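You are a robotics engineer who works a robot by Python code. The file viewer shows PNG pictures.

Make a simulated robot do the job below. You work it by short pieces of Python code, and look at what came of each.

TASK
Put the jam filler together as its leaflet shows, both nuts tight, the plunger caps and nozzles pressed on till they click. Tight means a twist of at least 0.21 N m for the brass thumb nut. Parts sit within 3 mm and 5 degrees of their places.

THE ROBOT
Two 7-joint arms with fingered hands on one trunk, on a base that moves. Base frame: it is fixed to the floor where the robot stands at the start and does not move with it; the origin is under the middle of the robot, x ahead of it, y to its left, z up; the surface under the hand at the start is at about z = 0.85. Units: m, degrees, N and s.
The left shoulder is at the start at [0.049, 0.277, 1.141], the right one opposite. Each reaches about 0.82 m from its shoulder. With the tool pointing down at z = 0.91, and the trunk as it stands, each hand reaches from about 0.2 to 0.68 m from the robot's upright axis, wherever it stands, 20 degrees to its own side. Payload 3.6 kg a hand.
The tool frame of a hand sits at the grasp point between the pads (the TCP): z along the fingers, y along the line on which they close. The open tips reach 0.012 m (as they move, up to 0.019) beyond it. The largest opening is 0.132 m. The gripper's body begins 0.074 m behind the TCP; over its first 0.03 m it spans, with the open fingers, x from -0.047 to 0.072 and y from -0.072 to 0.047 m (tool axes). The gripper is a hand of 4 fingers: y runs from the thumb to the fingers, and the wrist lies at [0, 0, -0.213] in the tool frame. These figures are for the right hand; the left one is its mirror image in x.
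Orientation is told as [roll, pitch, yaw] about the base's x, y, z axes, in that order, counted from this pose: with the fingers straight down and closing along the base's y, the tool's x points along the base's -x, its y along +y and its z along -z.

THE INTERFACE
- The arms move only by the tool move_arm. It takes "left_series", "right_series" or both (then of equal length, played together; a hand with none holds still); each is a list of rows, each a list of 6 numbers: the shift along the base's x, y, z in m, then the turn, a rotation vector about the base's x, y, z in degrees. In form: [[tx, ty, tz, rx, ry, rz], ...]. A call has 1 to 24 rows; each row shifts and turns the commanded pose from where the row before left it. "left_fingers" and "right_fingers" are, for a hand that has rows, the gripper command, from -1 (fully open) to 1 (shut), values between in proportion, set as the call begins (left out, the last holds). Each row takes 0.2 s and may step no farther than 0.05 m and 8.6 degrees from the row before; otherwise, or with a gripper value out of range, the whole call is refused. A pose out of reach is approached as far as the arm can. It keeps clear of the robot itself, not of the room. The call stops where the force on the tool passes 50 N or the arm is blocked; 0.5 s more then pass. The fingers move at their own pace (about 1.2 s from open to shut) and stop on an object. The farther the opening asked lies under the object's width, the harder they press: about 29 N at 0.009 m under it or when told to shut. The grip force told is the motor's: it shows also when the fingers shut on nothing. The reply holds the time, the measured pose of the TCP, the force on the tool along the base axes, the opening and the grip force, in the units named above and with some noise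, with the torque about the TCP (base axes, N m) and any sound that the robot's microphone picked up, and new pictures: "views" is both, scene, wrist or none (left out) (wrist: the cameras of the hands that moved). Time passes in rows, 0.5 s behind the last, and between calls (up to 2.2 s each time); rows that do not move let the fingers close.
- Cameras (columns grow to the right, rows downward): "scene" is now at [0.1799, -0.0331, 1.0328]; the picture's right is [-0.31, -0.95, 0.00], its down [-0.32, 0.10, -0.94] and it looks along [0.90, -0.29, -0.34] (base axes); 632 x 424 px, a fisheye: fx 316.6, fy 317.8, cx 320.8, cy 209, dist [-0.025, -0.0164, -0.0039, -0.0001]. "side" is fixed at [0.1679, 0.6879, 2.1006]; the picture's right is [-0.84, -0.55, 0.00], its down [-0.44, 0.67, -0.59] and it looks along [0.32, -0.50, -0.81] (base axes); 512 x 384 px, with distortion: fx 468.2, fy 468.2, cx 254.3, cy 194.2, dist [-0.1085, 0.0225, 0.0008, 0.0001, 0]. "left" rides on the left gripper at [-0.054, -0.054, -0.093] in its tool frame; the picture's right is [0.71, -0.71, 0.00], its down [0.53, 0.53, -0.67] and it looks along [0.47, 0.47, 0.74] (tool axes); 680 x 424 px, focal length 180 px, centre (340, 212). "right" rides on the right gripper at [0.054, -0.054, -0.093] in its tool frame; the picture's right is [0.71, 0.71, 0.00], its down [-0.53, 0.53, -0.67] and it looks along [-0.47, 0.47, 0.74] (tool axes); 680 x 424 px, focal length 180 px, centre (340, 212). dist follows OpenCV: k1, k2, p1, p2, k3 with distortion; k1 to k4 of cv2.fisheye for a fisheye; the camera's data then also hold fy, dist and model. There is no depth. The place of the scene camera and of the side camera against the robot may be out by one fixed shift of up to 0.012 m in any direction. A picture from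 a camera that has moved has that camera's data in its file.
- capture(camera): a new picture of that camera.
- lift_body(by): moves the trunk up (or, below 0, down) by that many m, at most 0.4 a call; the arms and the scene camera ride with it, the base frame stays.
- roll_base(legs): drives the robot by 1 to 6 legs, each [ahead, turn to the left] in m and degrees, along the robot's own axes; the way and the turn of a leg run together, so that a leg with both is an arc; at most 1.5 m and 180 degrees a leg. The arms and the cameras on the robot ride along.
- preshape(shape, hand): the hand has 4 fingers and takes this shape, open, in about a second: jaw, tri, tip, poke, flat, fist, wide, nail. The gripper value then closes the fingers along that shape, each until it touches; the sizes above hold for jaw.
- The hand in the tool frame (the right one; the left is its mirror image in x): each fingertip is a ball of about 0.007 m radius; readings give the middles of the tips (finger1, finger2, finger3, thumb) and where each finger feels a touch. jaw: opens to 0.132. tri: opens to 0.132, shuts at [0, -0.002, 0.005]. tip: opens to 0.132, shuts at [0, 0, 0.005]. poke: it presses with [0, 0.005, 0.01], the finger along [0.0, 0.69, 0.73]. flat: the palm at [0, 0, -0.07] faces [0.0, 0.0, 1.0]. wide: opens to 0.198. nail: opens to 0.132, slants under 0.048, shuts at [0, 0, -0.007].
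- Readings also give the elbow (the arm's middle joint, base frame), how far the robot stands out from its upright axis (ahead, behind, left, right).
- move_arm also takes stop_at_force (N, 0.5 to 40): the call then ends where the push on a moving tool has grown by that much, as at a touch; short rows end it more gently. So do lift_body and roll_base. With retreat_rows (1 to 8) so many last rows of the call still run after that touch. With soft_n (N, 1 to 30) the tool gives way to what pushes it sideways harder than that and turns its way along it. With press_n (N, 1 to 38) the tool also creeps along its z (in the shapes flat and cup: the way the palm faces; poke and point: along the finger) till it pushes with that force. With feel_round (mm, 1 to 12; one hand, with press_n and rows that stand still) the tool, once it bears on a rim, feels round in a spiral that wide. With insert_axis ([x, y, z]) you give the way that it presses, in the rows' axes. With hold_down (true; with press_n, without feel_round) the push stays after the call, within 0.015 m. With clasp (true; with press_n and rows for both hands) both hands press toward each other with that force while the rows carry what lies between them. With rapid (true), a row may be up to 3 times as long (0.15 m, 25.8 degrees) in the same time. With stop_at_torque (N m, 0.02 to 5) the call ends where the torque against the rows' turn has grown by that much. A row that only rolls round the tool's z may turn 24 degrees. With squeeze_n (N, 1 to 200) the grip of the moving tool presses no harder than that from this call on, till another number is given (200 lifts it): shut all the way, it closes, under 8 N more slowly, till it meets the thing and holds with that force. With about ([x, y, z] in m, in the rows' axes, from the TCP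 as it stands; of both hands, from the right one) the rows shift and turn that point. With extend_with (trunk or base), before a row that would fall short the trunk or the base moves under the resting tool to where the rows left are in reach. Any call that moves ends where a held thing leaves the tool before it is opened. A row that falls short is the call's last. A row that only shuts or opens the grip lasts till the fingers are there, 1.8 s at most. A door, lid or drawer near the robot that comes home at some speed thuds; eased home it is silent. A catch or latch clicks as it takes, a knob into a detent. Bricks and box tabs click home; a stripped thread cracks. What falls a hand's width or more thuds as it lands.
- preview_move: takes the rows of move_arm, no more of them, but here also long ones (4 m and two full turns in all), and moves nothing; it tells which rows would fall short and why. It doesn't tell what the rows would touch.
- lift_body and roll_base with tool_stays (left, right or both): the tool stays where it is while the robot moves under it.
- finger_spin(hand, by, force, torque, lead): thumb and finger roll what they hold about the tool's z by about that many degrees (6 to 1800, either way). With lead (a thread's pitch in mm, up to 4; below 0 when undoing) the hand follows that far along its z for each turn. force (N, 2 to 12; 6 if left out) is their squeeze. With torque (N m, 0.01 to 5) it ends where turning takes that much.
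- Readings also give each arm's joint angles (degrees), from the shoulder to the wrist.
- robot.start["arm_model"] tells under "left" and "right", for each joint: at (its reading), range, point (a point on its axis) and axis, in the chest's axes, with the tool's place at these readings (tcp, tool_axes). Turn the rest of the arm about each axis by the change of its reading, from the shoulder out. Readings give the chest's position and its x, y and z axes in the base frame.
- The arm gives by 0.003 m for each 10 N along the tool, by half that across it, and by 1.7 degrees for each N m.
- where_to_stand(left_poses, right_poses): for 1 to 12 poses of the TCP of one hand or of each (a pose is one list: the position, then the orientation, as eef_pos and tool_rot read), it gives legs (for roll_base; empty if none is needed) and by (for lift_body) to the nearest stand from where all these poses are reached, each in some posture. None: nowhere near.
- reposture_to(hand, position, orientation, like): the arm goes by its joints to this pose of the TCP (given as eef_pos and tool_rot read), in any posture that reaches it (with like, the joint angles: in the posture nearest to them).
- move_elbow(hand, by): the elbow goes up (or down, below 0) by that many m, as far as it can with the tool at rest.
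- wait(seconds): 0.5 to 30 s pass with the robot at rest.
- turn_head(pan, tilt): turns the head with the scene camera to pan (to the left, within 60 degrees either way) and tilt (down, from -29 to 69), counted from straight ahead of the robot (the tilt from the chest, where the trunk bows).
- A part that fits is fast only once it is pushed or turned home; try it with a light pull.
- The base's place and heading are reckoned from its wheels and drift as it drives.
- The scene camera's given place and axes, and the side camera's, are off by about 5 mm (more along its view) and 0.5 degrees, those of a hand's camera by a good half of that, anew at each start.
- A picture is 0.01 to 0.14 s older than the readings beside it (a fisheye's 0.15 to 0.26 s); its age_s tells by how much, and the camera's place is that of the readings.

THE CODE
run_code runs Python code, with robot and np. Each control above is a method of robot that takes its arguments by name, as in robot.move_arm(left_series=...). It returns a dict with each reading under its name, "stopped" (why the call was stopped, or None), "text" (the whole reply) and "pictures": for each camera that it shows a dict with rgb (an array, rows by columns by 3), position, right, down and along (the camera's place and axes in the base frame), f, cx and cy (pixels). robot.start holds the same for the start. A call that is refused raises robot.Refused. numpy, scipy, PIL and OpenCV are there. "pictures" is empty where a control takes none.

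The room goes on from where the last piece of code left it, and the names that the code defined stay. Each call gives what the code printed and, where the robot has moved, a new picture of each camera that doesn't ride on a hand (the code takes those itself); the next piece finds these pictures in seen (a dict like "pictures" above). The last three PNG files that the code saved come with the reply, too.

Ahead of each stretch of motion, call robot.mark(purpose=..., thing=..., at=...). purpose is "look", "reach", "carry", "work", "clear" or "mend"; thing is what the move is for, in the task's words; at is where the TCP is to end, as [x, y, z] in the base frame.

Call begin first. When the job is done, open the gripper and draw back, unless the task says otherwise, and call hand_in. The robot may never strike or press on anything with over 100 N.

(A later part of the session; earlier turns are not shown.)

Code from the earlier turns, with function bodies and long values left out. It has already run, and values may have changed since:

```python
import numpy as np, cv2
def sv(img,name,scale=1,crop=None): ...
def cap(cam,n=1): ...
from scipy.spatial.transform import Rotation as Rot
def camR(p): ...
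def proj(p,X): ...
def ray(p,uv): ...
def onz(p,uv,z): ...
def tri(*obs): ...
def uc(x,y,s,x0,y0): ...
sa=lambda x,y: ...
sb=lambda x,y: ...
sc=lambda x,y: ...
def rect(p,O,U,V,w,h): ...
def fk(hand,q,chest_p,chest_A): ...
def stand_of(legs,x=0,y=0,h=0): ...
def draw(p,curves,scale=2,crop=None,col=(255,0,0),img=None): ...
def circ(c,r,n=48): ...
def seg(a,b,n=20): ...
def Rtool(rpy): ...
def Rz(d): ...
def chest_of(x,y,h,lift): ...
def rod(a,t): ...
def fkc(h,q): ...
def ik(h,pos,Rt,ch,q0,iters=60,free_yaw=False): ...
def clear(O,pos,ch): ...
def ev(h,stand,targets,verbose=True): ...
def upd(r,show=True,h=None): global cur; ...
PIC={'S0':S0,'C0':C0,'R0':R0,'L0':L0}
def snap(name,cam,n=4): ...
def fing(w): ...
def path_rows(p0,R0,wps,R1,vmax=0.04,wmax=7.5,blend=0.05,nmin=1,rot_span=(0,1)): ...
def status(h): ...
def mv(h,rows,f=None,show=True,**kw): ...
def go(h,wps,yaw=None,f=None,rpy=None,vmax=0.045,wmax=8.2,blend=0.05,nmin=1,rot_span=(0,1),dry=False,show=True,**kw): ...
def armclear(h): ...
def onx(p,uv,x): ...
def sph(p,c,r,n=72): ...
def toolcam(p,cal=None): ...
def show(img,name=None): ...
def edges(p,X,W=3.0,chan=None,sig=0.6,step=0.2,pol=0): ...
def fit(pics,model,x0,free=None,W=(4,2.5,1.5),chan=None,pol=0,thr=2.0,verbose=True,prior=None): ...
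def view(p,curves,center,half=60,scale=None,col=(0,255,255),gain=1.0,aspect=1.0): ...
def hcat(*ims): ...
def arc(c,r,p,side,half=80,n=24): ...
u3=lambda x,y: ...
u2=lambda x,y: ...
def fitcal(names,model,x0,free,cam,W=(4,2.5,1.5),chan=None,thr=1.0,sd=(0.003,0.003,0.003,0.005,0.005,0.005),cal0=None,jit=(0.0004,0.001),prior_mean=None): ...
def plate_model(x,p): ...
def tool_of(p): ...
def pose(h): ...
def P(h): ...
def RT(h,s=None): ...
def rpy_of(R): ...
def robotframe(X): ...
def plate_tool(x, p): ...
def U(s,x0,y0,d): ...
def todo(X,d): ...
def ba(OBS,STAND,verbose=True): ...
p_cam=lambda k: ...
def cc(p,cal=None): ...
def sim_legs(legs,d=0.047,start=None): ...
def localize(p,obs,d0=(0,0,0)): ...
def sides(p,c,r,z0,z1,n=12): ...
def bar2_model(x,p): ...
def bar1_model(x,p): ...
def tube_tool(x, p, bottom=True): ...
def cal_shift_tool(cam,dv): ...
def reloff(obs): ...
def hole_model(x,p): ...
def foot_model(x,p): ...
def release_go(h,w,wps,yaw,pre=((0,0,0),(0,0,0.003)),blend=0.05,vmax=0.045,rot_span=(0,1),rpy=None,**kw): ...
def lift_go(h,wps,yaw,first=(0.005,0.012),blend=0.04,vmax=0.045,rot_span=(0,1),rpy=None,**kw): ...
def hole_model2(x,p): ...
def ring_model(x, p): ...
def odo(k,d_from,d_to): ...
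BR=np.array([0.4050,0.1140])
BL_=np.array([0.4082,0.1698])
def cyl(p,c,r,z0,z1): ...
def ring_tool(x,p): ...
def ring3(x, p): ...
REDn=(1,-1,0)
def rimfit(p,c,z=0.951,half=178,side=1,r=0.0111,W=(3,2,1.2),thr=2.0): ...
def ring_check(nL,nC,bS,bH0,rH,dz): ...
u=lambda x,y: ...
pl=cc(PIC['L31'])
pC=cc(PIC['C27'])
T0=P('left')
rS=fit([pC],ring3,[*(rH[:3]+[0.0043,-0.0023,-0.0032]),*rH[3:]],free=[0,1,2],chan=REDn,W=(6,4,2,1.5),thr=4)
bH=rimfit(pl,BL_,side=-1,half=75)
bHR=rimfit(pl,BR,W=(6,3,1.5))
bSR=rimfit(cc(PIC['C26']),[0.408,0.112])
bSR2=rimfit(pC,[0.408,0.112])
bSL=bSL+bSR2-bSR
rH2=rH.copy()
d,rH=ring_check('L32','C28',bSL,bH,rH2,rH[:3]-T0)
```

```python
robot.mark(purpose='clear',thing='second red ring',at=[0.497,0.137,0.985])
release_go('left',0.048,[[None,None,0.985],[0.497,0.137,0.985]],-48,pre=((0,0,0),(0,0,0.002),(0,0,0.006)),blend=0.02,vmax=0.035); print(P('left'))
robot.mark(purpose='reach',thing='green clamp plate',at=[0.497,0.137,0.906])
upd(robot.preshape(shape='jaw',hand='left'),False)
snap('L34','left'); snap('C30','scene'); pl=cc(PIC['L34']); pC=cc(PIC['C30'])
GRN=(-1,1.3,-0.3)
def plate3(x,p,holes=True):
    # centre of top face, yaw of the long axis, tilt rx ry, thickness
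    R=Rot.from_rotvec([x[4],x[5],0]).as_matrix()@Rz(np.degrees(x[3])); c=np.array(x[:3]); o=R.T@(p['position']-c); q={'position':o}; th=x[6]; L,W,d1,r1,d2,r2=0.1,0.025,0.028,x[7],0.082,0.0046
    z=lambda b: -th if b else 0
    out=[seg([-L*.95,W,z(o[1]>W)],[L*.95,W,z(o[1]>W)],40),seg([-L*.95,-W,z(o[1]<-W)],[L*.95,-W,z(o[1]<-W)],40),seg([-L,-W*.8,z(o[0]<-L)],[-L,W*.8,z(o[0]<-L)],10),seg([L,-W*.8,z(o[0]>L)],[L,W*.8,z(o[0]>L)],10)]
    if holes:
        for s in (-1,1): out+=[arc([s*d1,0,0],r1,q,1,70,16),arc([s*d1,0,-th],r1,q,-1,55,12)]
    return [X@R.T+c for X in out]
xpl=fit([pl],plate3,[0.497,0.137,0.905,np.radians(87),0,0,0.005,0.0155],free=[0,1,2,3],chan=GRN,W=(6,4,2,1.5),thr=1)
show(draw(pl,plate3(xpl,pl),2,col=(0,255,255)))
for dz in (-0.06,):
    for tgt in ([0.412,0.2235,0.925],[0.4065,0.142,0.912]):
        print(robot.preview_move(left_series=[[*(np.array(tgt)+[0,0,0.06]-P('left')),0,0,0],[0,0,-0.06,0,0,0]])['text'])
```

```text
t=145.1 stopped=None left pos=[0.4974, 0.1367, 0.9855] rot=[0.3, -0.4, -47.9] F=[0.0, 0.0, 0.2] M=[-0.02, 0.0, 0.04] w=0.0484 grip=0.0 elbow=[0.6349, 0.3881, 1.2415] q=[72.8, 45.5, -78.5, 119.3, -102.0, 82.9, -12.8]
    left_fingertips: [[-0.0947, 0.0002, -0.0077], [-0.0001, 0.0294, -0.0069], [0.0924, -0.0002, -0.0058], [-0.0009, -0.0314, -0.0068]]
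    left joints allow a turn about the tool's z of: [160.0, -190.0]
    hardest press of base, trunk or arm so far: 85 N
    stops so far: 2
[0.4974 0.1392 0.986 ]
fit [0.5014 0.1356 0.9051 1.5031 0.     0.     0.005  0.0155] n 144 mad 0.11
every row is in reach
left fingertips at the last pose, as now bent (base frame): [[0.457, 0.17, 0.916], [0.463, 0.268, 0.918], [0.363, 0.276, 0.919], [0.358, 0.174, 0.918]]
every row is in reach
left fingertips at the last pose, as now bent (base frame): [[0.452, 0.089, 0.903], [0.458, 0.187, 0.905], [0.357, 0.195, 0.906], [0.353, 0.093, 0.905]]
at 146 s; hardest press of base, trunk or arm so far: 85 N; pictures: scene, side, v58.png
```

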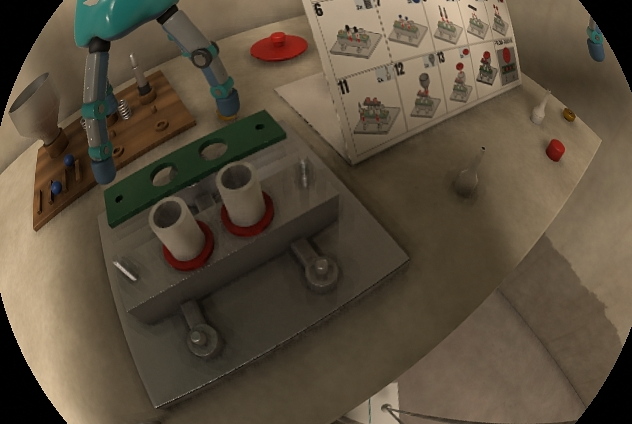

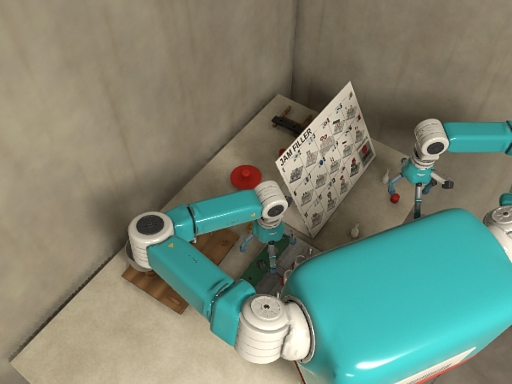

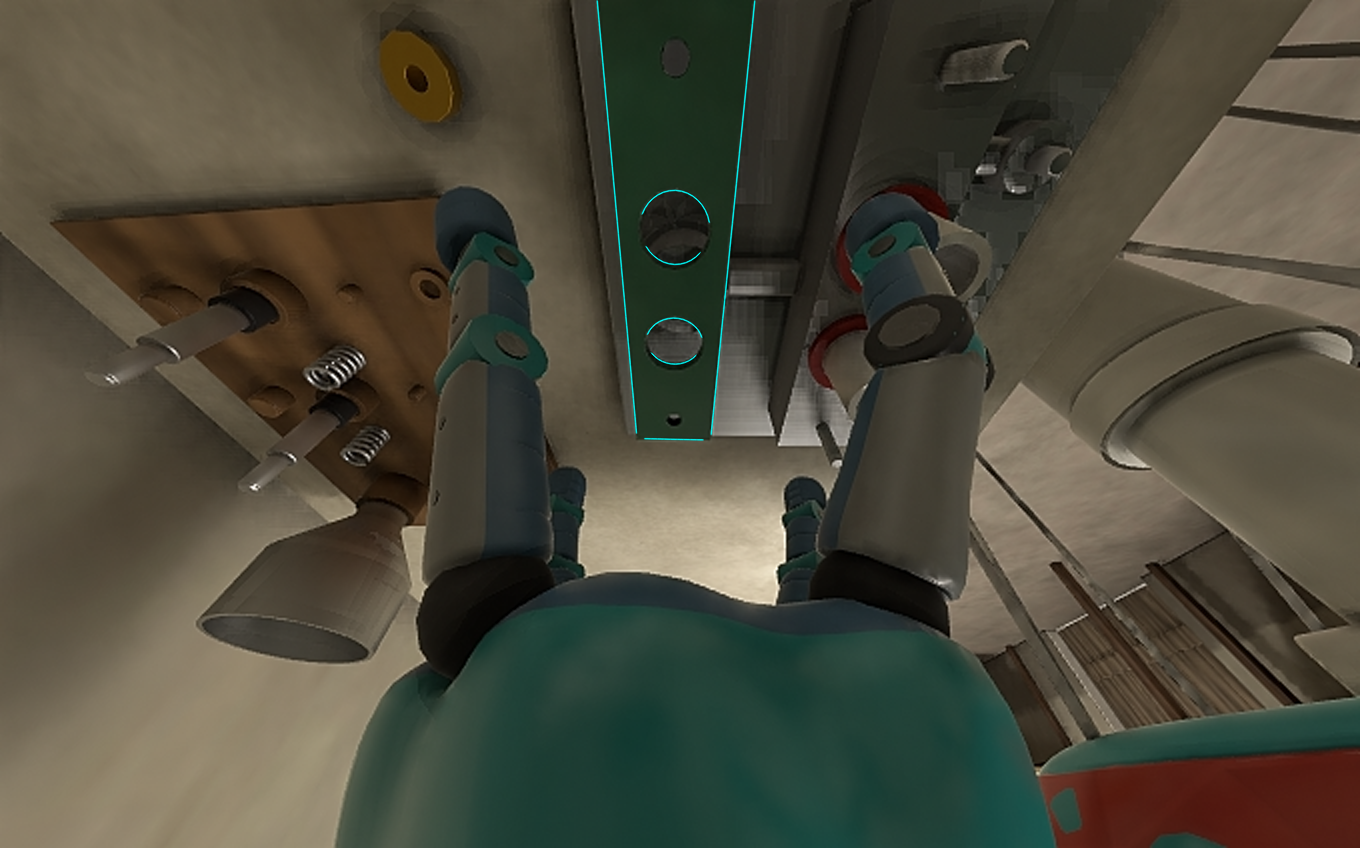

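```python
go('left',[[0.5014,0.1356,0.96],[0.5014,0.1356,0.9065]],yaw=-48.9,f=fing(0.094),vmax=0.022,blend=0.02); T0=P('left'); print(T0)
snap('L35','left'); pl=cc(PIC['L35'])
xpl=fit([pl],plate3,xpl,free=[0,1,2,3],chan=GRN,W=(6,4,2,1.5),thr=1); dd=xpl[:3]-T0; print(dd,np.degrees(xpl[3])-135-rpy_of(RT('left'))[2])
show(view(pl,plate3(xpl,pl),(340,150),150,3,gain=1.4))
```

```text
t=147.7 stopped=None left pos=[0.5007, 0.1349, 0.905] rot=[0.0, 0.5, -49.0] F=[0.3, 0.1, 0.1] M=[-0.02, -0.04, -0.03] w=0.0925 grip=0.0 elbow=[0.6268, 0.3809, 1.1989] q=[66.2, 40.9, -84.9, 110.9, -110.6, 76.3, -16.9]
    left_fingertips: [[-0.0522, -0.0004, 0.0052], [0.0012, 0.0532, 0.0066], [0.0532, 0.0008, 0.006], [-0.0003, -0.0539, 0.0057]]
    left joints allow a turn about the tool's z of: [160.0, -210.0]
    hardest press of base, trunk or arm so far: 85 N
    stops so far: 2
[0.5015 0.1356 0.9042]
fit [0.5009 0.1348 0.9035 1.5043 0.     0.     0.005  0.0155] n 138 mad 0.11
[-0.0006 -0.0008 -0.0007] 0.12553157881040988
view origin 190 0 scale 3
at 148 s; hardest press of base, trunk or arm so far: 85 N; pictures: scene, side, v59.png
```

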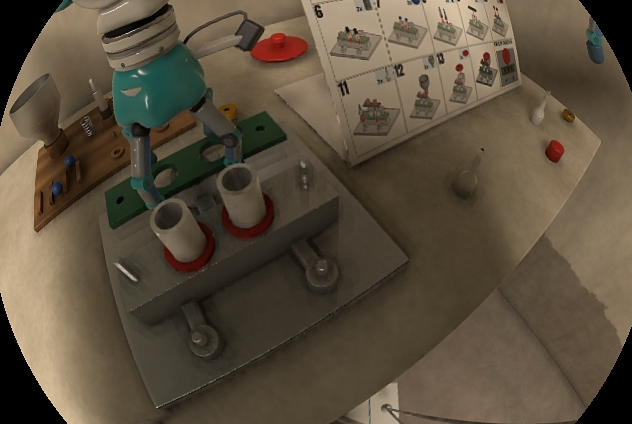

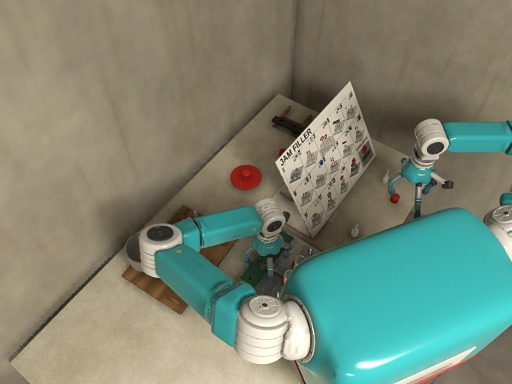

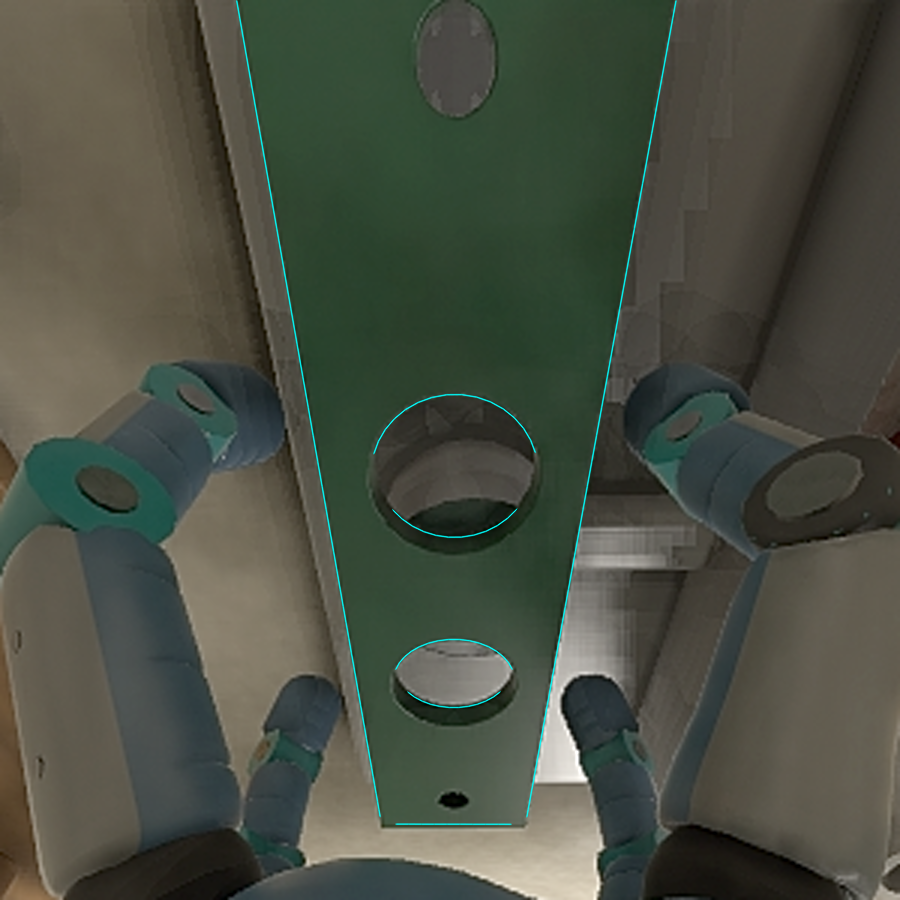

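```python
mv('left',[[-0.0006,-0.0008,0.0005]]+[[0,0,0]]*4,f=1.0,squeeze_n=16)
snap('L36','left'); pl=cc(PIC['L36']); T0=P('left')
xpl=fit([pl],plate3,xpl,free=[0,1,2,3,4,5],chan=GRN,W=(4,2,1.5),thr=1); dd=xpl[:3]-T0; print(dd,np.degrees(xpl[3])-135-rpy_of(RT('left'))[2])
```

```text
t=149.2 stopped=None left pos=[0.5005, 0.1334, 0.905] rot=[0.1, 0.2, -48.9] F=[0.6, -0.3, 0.1] M=[-0.01, 0.02, -0.01] w=0.0724 grip=15.8 elbow=[0.6268, 0.3809, 1.1989] q=[66.3, 40.8, -84.9, 110.9, -110.6, 76.3, -16.7]
    left_mean force: [0.09, 0.0, -0.31]
    left_fingertips: [[-0.0373, 0.0006, 0.0052], [0.0, 0.0397, 0.0051], [0.042, 0.0001, 0.0054], [0.0002, -0.0437, 0.005]]
    left_touch: [[-0.0351, -0.0032, 0.0049], [0.003, 0.0376, 0.0045], [0.0387, 0.0037, 0.0046], [-0.0031, -0.042, 0.0048]]
    left joints allow a turn about the tool's z of: [160.0, -210.0]
    hardest press of base, trunk or arm so far: 85 N
    stops so far: 2
fit [ 0.4992  0.1341  0.9042  1.4702  0.0163 -0.004   0.005   0.0155] n 137 mad 0.14
[-0.0015 -0.0009 -0.0011] -1.8110071636048914
at 149 s; hardest press of base, trunk or arm so far: 85 N; pictures: scene, side
```

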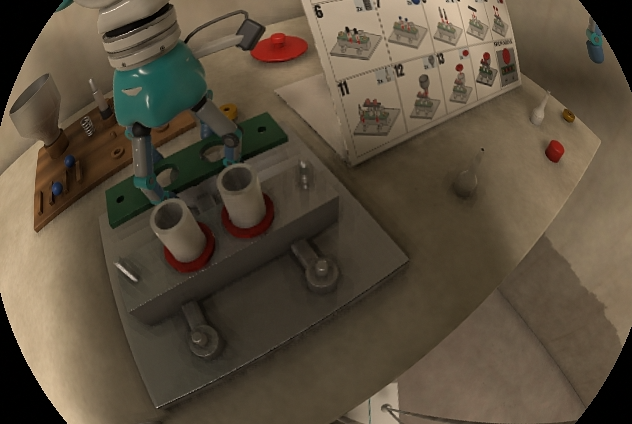

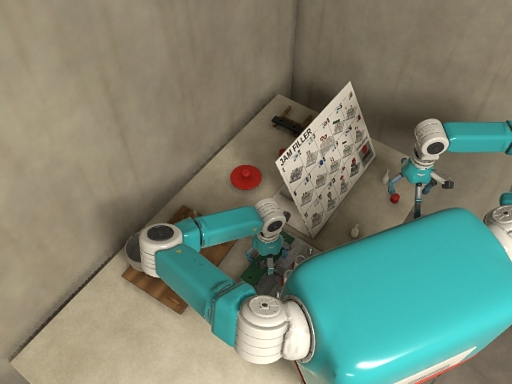

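```python
robot.mark(purpose='carry',thing='green clamp plate',at=[0.4078,0.143,0.918])
lift_go('left',[[None,None,0.985],[0.4078,0.1429,0.985],[0.4078,0.1429,0.966]],-46.3,first=(0.004,0.01),blend=[0.02,0.012],vmax=0.03,rot_span=(0.4,1)); T0=P('left'); print(T0)
snap('L37','left'); snap('C31','scene'); pl=cc(PIC['L37']); pC=cc(PIC['C31'])
xH=fit([pl],plate3,[*(T0+dd),np.radians(86.9),0.01,0,0.005,0.0155],free=[0,1,2,3,4,5],chan=GRN,W=(5,3,2,1.5),thr=1)
xS=fit([pC],plate3,[*(xH[:3]+[0.004,-0.002,-0.002]),*xH[3:]],free=[0,1,2,3,4,5],chan=GRN,W=(6,4,2,1.5),thr=1)
show(hcat(view(pl,plate3(xH,pl),(340,150),150,3,gain=1.4,aspect=0.7),view(pC,plate3(xS,pC),xS[:3]+[0,0,-0.02],110,4,gain=1.6,aspect=1.2)))
```

```text
t=151.7 stopped=None left pos=[0.4072, 0.1406, 0.9662] rot=[0.2, 0.2, -46.6] F=[-0.1, 0.3, -1.6] M=[-0.02, 0.0, 0.0] w=0.0704 grip=16.3 elbow=[0.615, 0.3379, 1.211] q=[71.5, 34.2, -82.3, 125.8, -108.1, 85.5, 5.8]
    left_fingertips: [[-0.037, -0.0004, 0.0048], [0.0, 0.0397, 0.0051], [0.0406, -0.0002, 0.0043], [0.0002, -0.0441, 0.0049]]
    left_touch: [[-0.035, -0.0028, 0.0054], [0.0026, 0.037, 0.0049], [0.0388, 0.0018, 0.0046], [-0.0029, -0.0424, 0.0049]]
    left joints allow a turn about the tool's z of: [180.0, -180.0]
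    hardest press of base, trunk or arm so far: 85 N
    stops so far: 2
[0.4076 0.1428 0.9667]
fit [ 0.4059  0.1418  0.9655  1.5108  0.0173 -0.0117  0.005   0.0155] n 137 mad 0.27
fit [ 0.4073  0.1389  0.9649  1.5183  0.0184 -0.0267  0.005   0.0155] n 141 mad 0.33
view origin 235 0 scale 3
view origin 74 92 scale 4
at 152 s; hardest press of base, trunk or arm so far: 85 N; pictures: scene, side, v60.png
```

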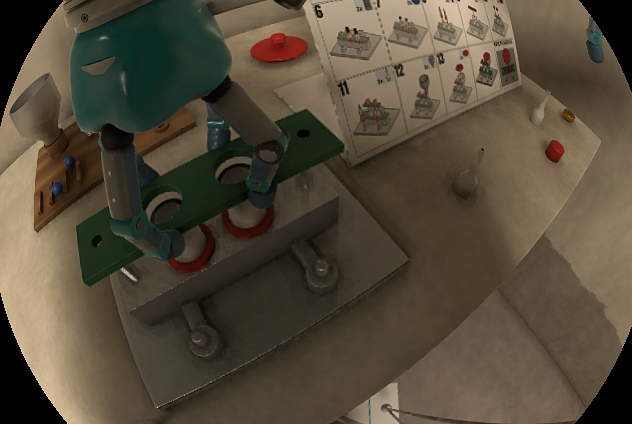

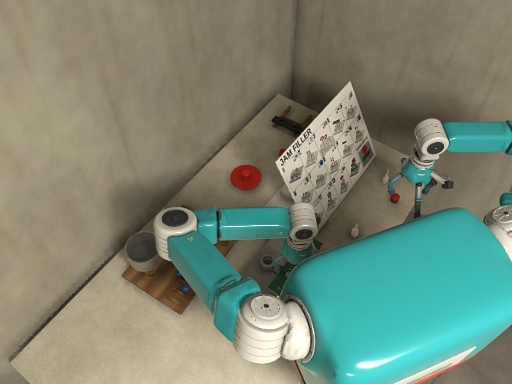

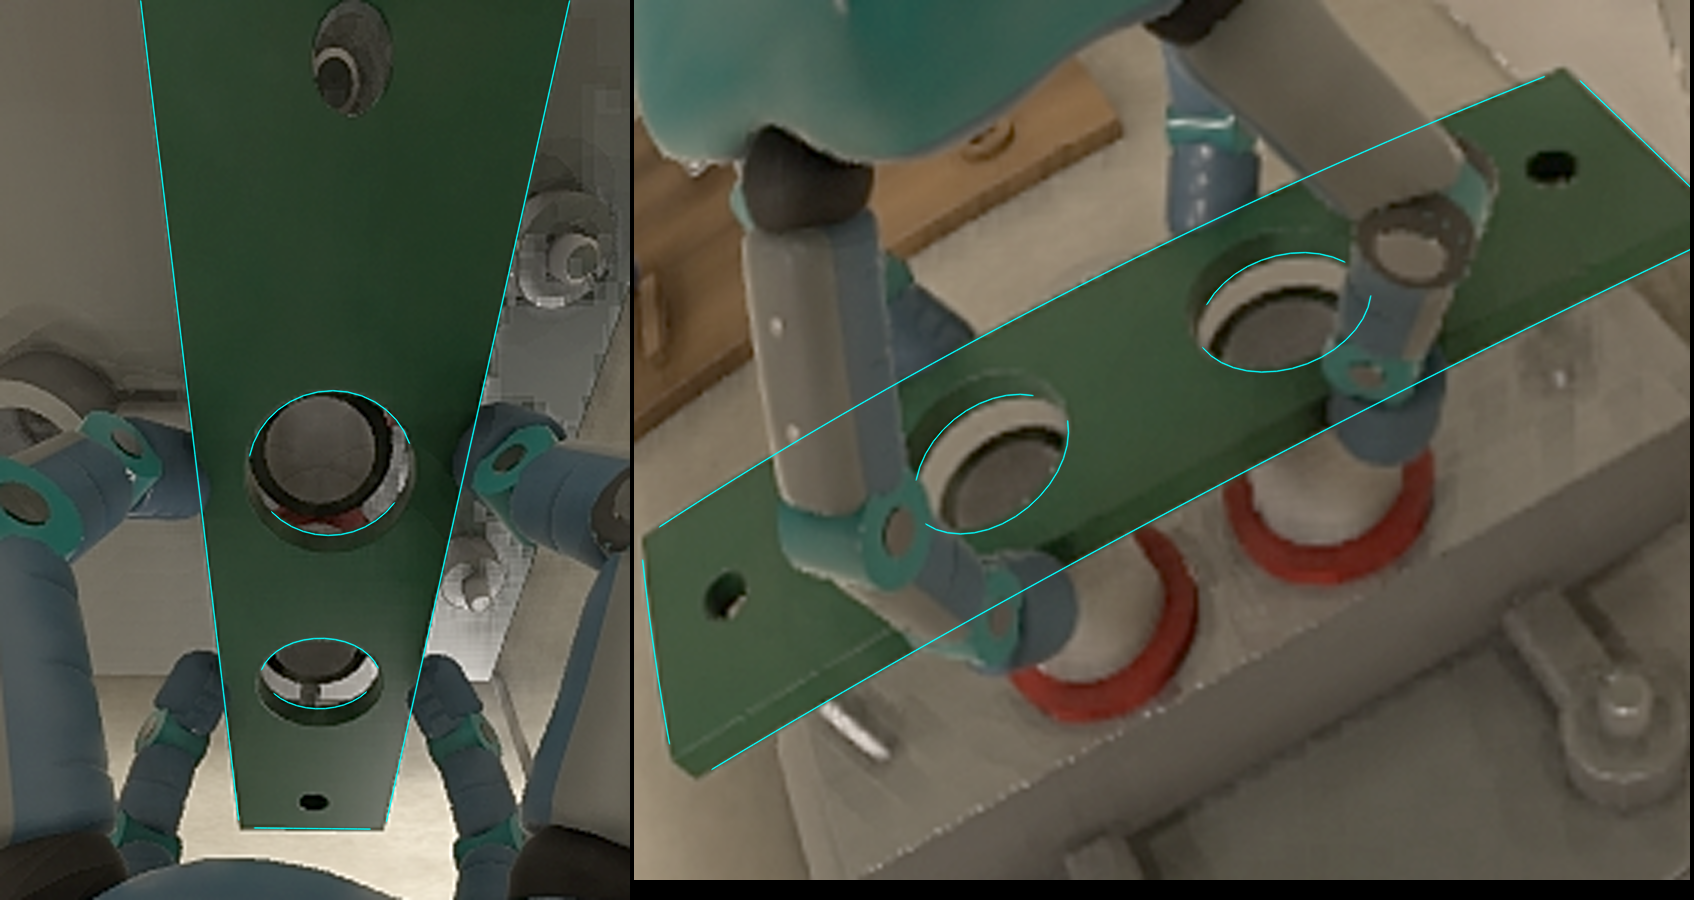

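```python
def plate_check(pl,pC,xH,bR0,bL0,sR0,bSR,bSL):
    u=Rz(np.degrees(xH[3]))[:,0]; R=Rot.from_rotvec([xH[4],xH[5],0]).as_matrix(); out={}
    def hole(p,c,r,half=75):
        m=lambda x,p:[arc(x[:3],x[3],p,1,half,20),arc(x[:3]-[0,0,0.005],x[3],p,-1,half-15,14)]
        return fit([p],m,[*c,r],free=[0,1,3],chan=GRN,W=(3,2,1.2),thr=1,verbose=False)
    hR=hole(pl,xH[:3]-R@u*0.028,0.0155); hL=hole(pl,xH[:3]+R@u*0.028,0.0155); hs=hole(pl,xH[:3]-R@u*0.082,0.0046,90)
    m=lambda x,p:[circ(x[:3],x[3],36)]
    bR=fit([pl],m,[*bR0[:2],0.951,0.0111],free=[0,1],W=(3,2,1.2),verbose=False); bL=fit([pl],lambda x,p:[arc(x[:3],x[3],p,-1,70)],[*bL0[:2],0.951,0.0111],free=[0,1],W=(3,2,1.2),verbose=False)
    sR=fit([pl],m,[*sR0[:2],0.938,0.004],free=[0,1,3],W=(3,2,1.2),verbose=False)
    print('hand: holeR',hR,'barrel',bR[:3],'d',hR[:3]-bR[:3]); print('hand: holeL',hL,'barrel',bL[:3],'d',hL[:3]-bL[:3]); print('hand: stud hole',hs,'stud',sR,'d',hs[:3]-sR[:3])
    sRh=hole(pC,hR[:3]+[0.0015,-0.003,0],0.0155); sLh=hole(pC,hL[:3]+[0.0015,-0.003,0],0.0155)
    sR_=fit([pC],lambda x,p:[arc(x[:3],x[3],p,-1,60)],[*bSR,0.0111],free=[0,1],W=(2,1.2),verbose=False); sL_=fit([pC],lambda x,p:[arc(x[:3],x[3],p,-1,60)],[*bSL,0.0111],free=[0,1],W=(2,1.2),verbose=False)
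    print('scene',sRh,sR_,sLh,sL_)
    dR=reloff([(pC,sR_[:3],sRh[:3]),(pl,bR[:3],hR[:3])]); dL=reloff([(pC,sL_[:3],sLh[:3]),(pl,bL[:3],hL[:3])])
    show(hcat(view(pl,[circ(h[:3],h[3]) for h in (hR,hL,hs,bR,bL,sR)],(345,125),125,4,gain=1.4,aspect=0.4),view(pC,[circ(h[:3],h[3]) for h in (sRh,sLh,sR_,sL_)],(sRh[:3]+sLh[:3])/2,60,8,gain=1.6,aspect=1.1)))
    return dR,dL,bR,bL,sR
sR0=onz(pl,uc(337,72,3,235,0),0.938); bR0=onz(pl,uc(321,446,3,235,0),0.951); print(sR0,bR0)
dR,dL,bR0,bL0,sR0=plate_check(pl,pC,xH,bR0,bR0+[0.003,0.056,0],sR0,bSR2,bSL)
```

```text
[0.4021 0.0593 0.938 ] [0.4059 0.1138 0.951 ]
hand: holeR [0.4042 0.1137 0.965  0.0154] barrel [0.4063 0.1152 0.951 ] d [-0.0021 -0.0015  0.014 ]
hand: holeL [0.4076 0.1698 0.966  0.0154] barrel [0.409  0.1721 0.951 ] d [-0.0014 -0.0022  0.015 ]
hand: stud hole [0.4008 0.0597 0.964  0.0052] stud [0.4023 0.0599 0.938  0.0032] d [-0.0015 -0.0002  0.026 ]
scene [0.4056 0.1117 0.965  0.0148] [0.4083 0.1122 0.951  0.0111] [0.4084 0.1665 0.966  0.0148] [0.4111 0.1672 0.951  0.0111]
held - target [-0.002  -0.0008  0.013 ] res [0.00026, 0.0002]
held - target [-0.0013 -0.0006  0.0136] res [5e-05, 6e-05]
view origin 295 0 scale 4
view origin 131 124 scale 8
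at 152 s; hardest press of base, trunk or arm so far: 85 N; pictures: v61.png
```

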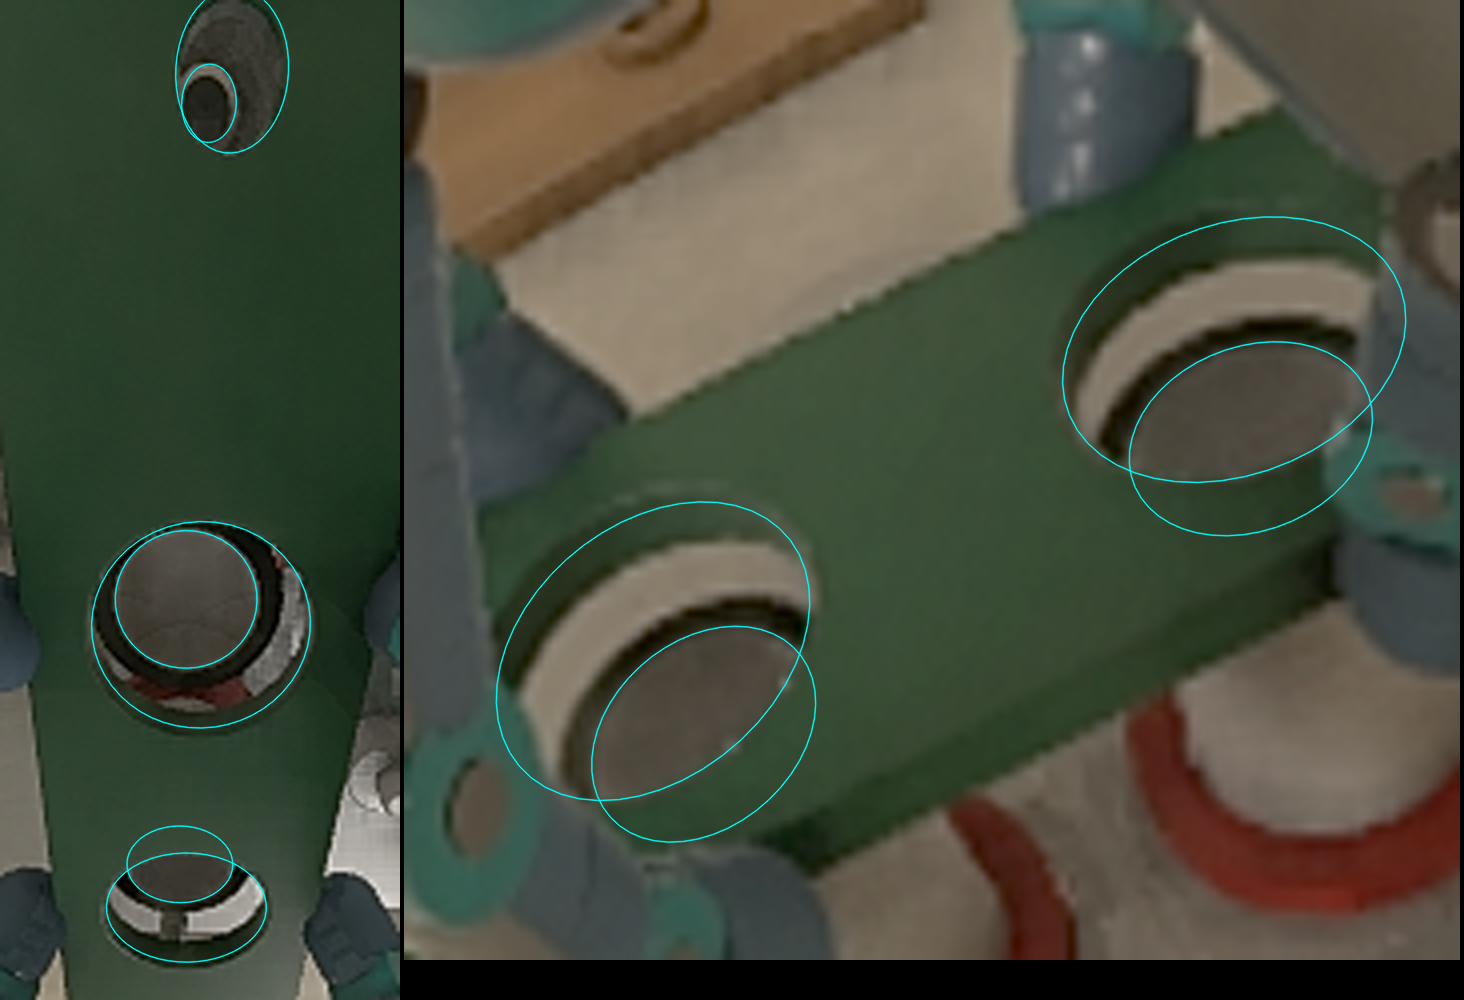

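```python
robot.mark(purpose='work',thing='green clamp plate',at=[0.409,0.1435,0.918])
mv('left',[[0.0008,0.0003,-0.003,-0.4,0.3,0],[0.0008,0.0003,-0.0025,-0.4,0.3,0]],show=False); T1=P('left'); print(T1)
snap('L38','left'); snap('C32','scene'); pl=cc(PIC['L38']); pC=cc(PIC['C32'])
xH=fit([pl],plate3,[*(T1+xH[:3]-T0),xH[3],0.003,0,0.005,0.0155],free=[0,1,2,3,4,5],chan=GRN,W=(3,2,1.5),thr=1); T0=T1
dR,dL,bR0,bL0,sR0=plate_check(pl,pC,xH,bR0,bL0,sR0,bSR2,bSL)
```

```text
[0.4102 0.1425 0.9604]
fit [ 0.4085  0.1415  0.9595  1.5161 -0.0003  0.0066  0.005   0.0155] n 136 mad 0.11
hand: holeR [0.4071 0.1135 0.9595 0.0155] barrel [0.4057 0.1147 0.951 ] d [ 0.0014 -0.0013  0.0085]
hand: holeL [0.4102 0.1697 0.9595 0.0155] barrel [0.4101 0.1747 0.951 ] d [ 0.     -0.005   0.0085]
hand: stud hole [0.4038 0.0593 0.9596 0.0052] stud [0.4024 0.0599 0.938  0.0033] d [ 0.0014 -0.0006  0.0216]
scene [0.4083 0.1117 0.9595 0.0148] [0.4082 0.1125 0.951  0.0111] [0.4109 0.1666 0.9595 0.0148] [0.4114 0.1674 0.951  0.0111]
held - target [ 0.0013 -0.0009  0.0074] res [0.00019, 0.00014]
held - target [ 0.0007 -0.0012  0.0062] res [0.00096, 0.00121]
view origin 295 0 scale 4
view origin 132 128 scale 8
at 153 s; hardest press of base, trunk or arm so far: 85 N; pictures: scene, side, v62.png
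```

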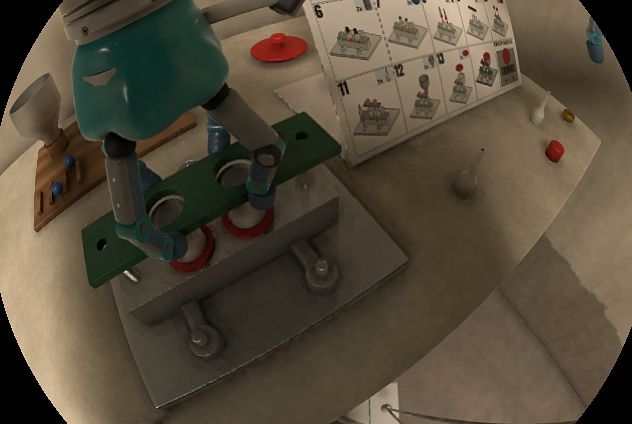

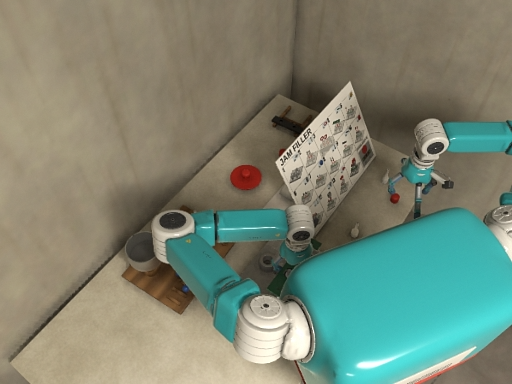

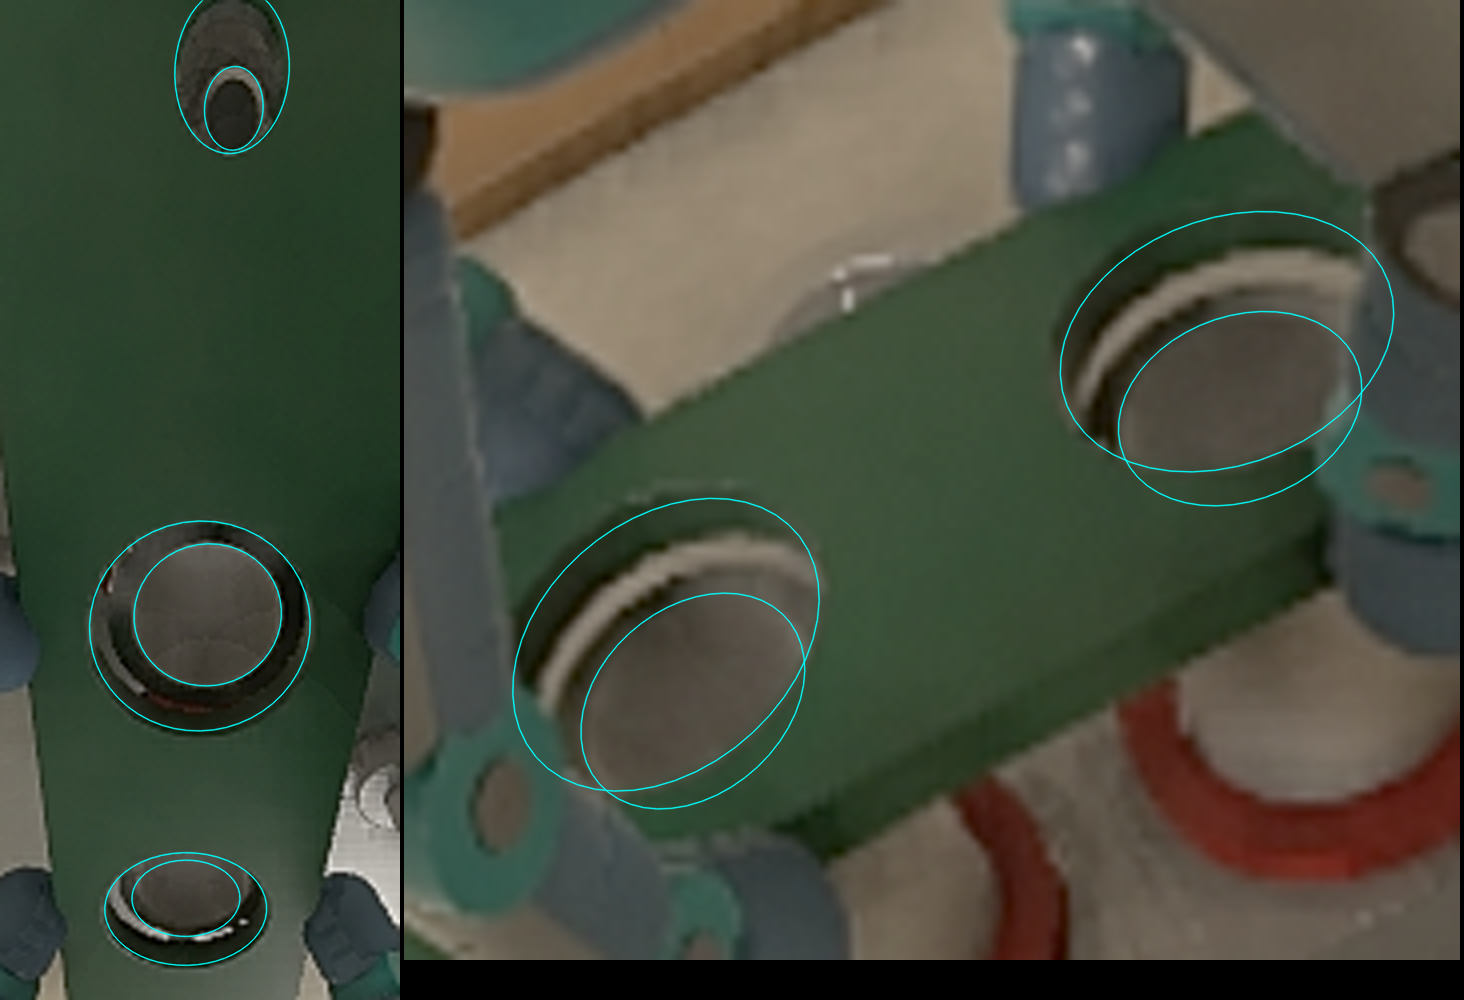

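```python
mv('left',[[-0.0012,0.0008,-0.0005],[0,0,-0.001],[0,0,-0.002],[0,0,-0.002],[0,0,-0.003],[0,0,-0.004],[0,0,-0.004]],stop_at_force=4); T1=P('left'); print(T1)
snap('L39','left'); snap('C33','scene'); pl=cc(PIC['L39']); pC=cc(PIC['C33'])
show(hcat(view(pl,[],(345,125),125,4,gain=1.4,aspect=0.4),view(pC,[],[0.41,0.14,0.945],90,5,gain=1.6,aspect=1.3)))
```

```text
t=154.5 stopped=None left pos=[0.4076, 0.1422, 0.9445] rot=[-1.0, -0.2, -46.4] F=[-0.6, 0.5, -2.3] M=[0.0, 0.01, -0.03] w=0.0704 grip=16.1 elbow=[0.6144, 0.3474, 1.1953] q=[68.9, 34.5, -84.3, 124.8, -112.2, 83.1, 5.0]
    left_fingertips: [[-0.037, -0.0004, 0.0048], [0.0, 0.0393, 0.0049], [0.0406, -0.0002, 0.0043], [0.0002, -0.0441, 0.0049]]
    left_touch: [[-0.0349, -0.0033, 0.0049], [0.0031, 0.0374, 0.0053], [0.0392, 0.0025, 0.0044], [-0.0025, -0.0429, 0.0049]]
    left joints allow a turn about the tool's z of: [190.0, -180.0]
    hardest press of base, trunk or arm so far: 85 N
    stops so far: 2
[0.4074 0.1437 0.9449]
view origin 295 0 scale 4
view origin 86 111 scale 5
at 155 s; hardest press of base, trunk or arm so far: 85 N; pictures: scene, side, v63.png
```

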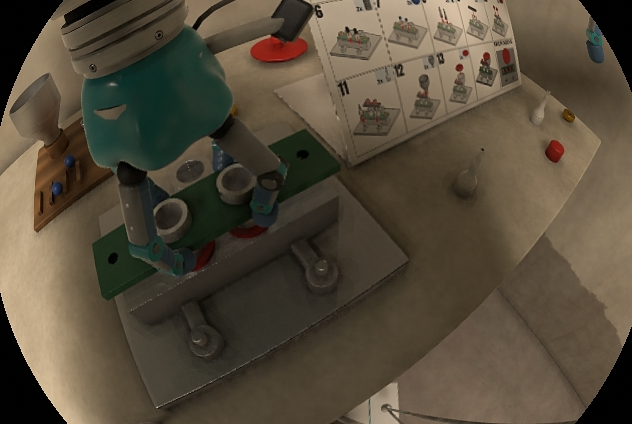

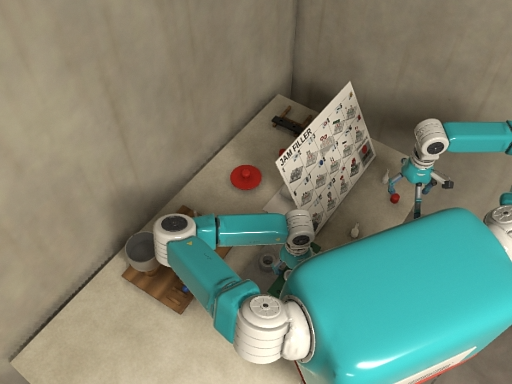

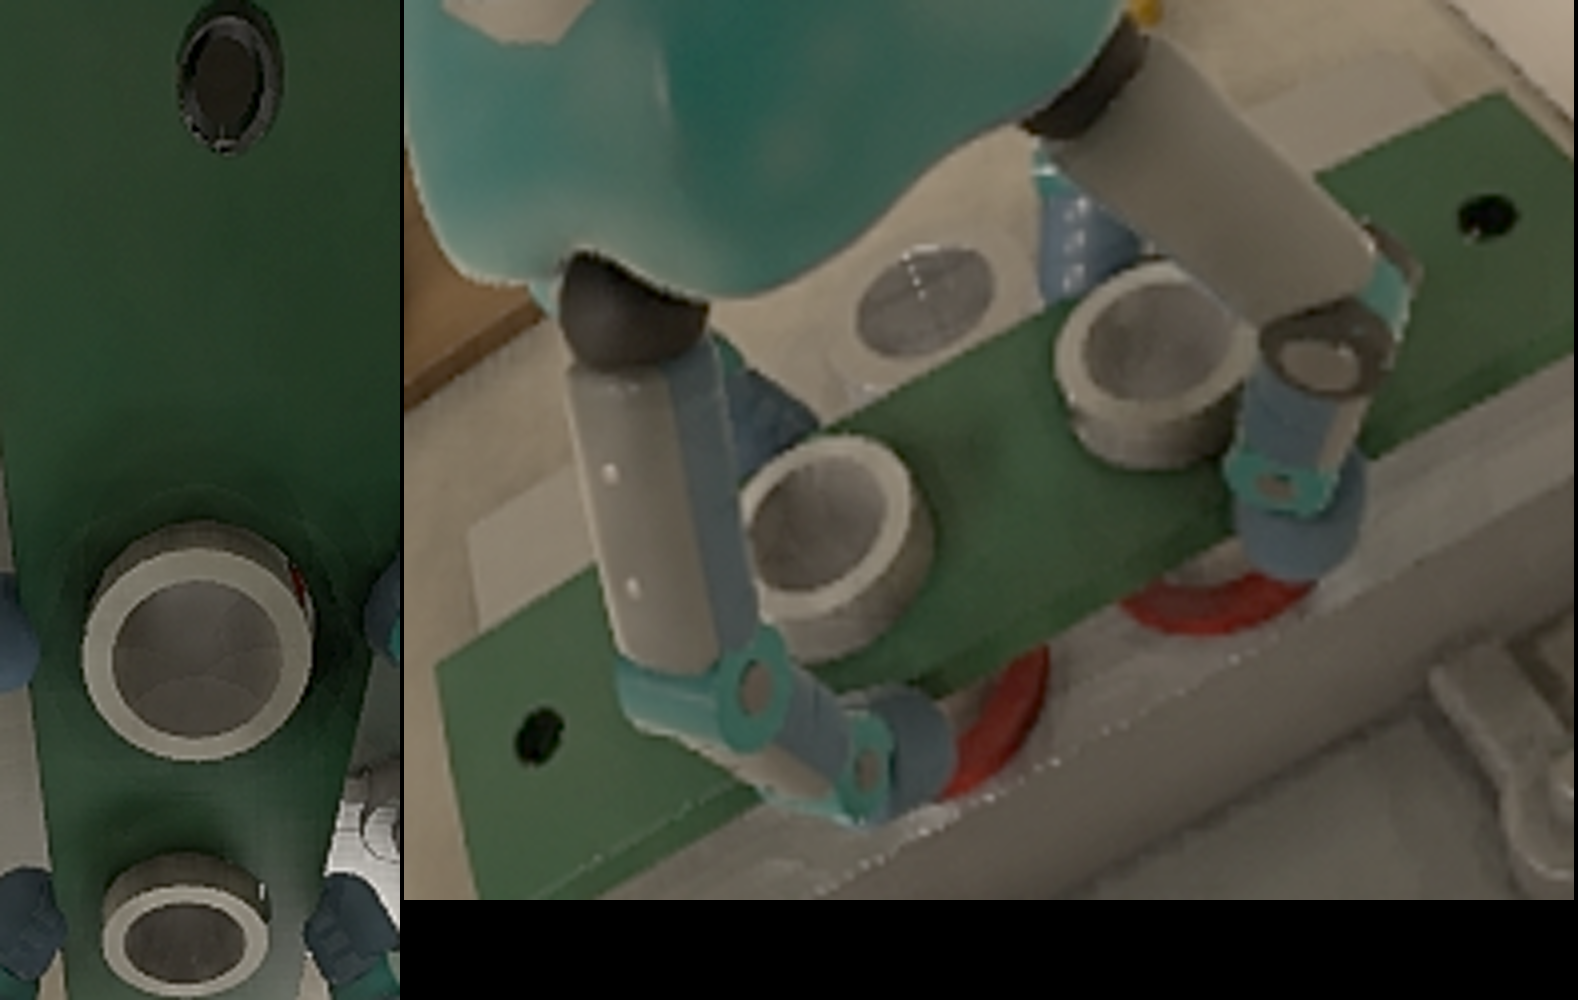

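```python
mv('left',[[0,0,-0.003]]+[[0,0,-0.005]]*6,stop_at_force=5); T1=P('left'); print(T1)
snap('L40','left'); snap('C34','scene'); pl=cc(PIC['L40']); pC=cc(PIC['C34'])
show(hcat(view(pl,[],(345,160),160,3,gain=1.4,aspect=0.5),view(pC,[],[0.41,0.14,0.92],90,5,gain=1.6,aspect=1.4)))
```

```text
t=156.5 stopped=stopped in row 7 (left hand): the force on the tool changed by as much as was asked; the commanded pose now lies on the row's line, as far along as the tool got left pos=[0.4072, 0.1411, 0.9209] rot=[-0.9, -0.3, -46.4] F=[0.8, 1.1, 0.0] M=[0.06, -0.07, 0.01] w=0.0704 grip=15.8 elbow=[0.6129, 0.3496, 1.1851] q=[66.6, 33.4, -86.5, 122.5, -115.5, 81.6, 4.1]
    left_fingertips: [[-0.037, -0.0004, 0.0048], [0.0, 0.0393, 0.0049], [0.0406, -0.0002, 0.0043], [0.0002, -0.0441, 0.0049]]
    left_touch: [[-0.0355, -0.0036, 0.0048], [0.0032, 0.0367, 0.0051], [0.0389, 0.0019, 0.0043], [-0.0032, -0.0424, 0.0051]]
    left joints allow a turn about the tool's z of: [190.0, -190.0]
    hardest press of base, trunk or arm so far: 85 N
    stops so far: 2
    stopped in row 7 (left hand): the force on the tool changed by as much as was asked; the commanded pose now lies on the row's line, as far along as the tool got
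[0.4073 0.1432 0.9199]
view origin 265 0 scale 3
view origin 88 130 scale 5
at 156 s; hardest press of base, trunk or arm so far: 85 N; pictures: scene, side, v64.png
```

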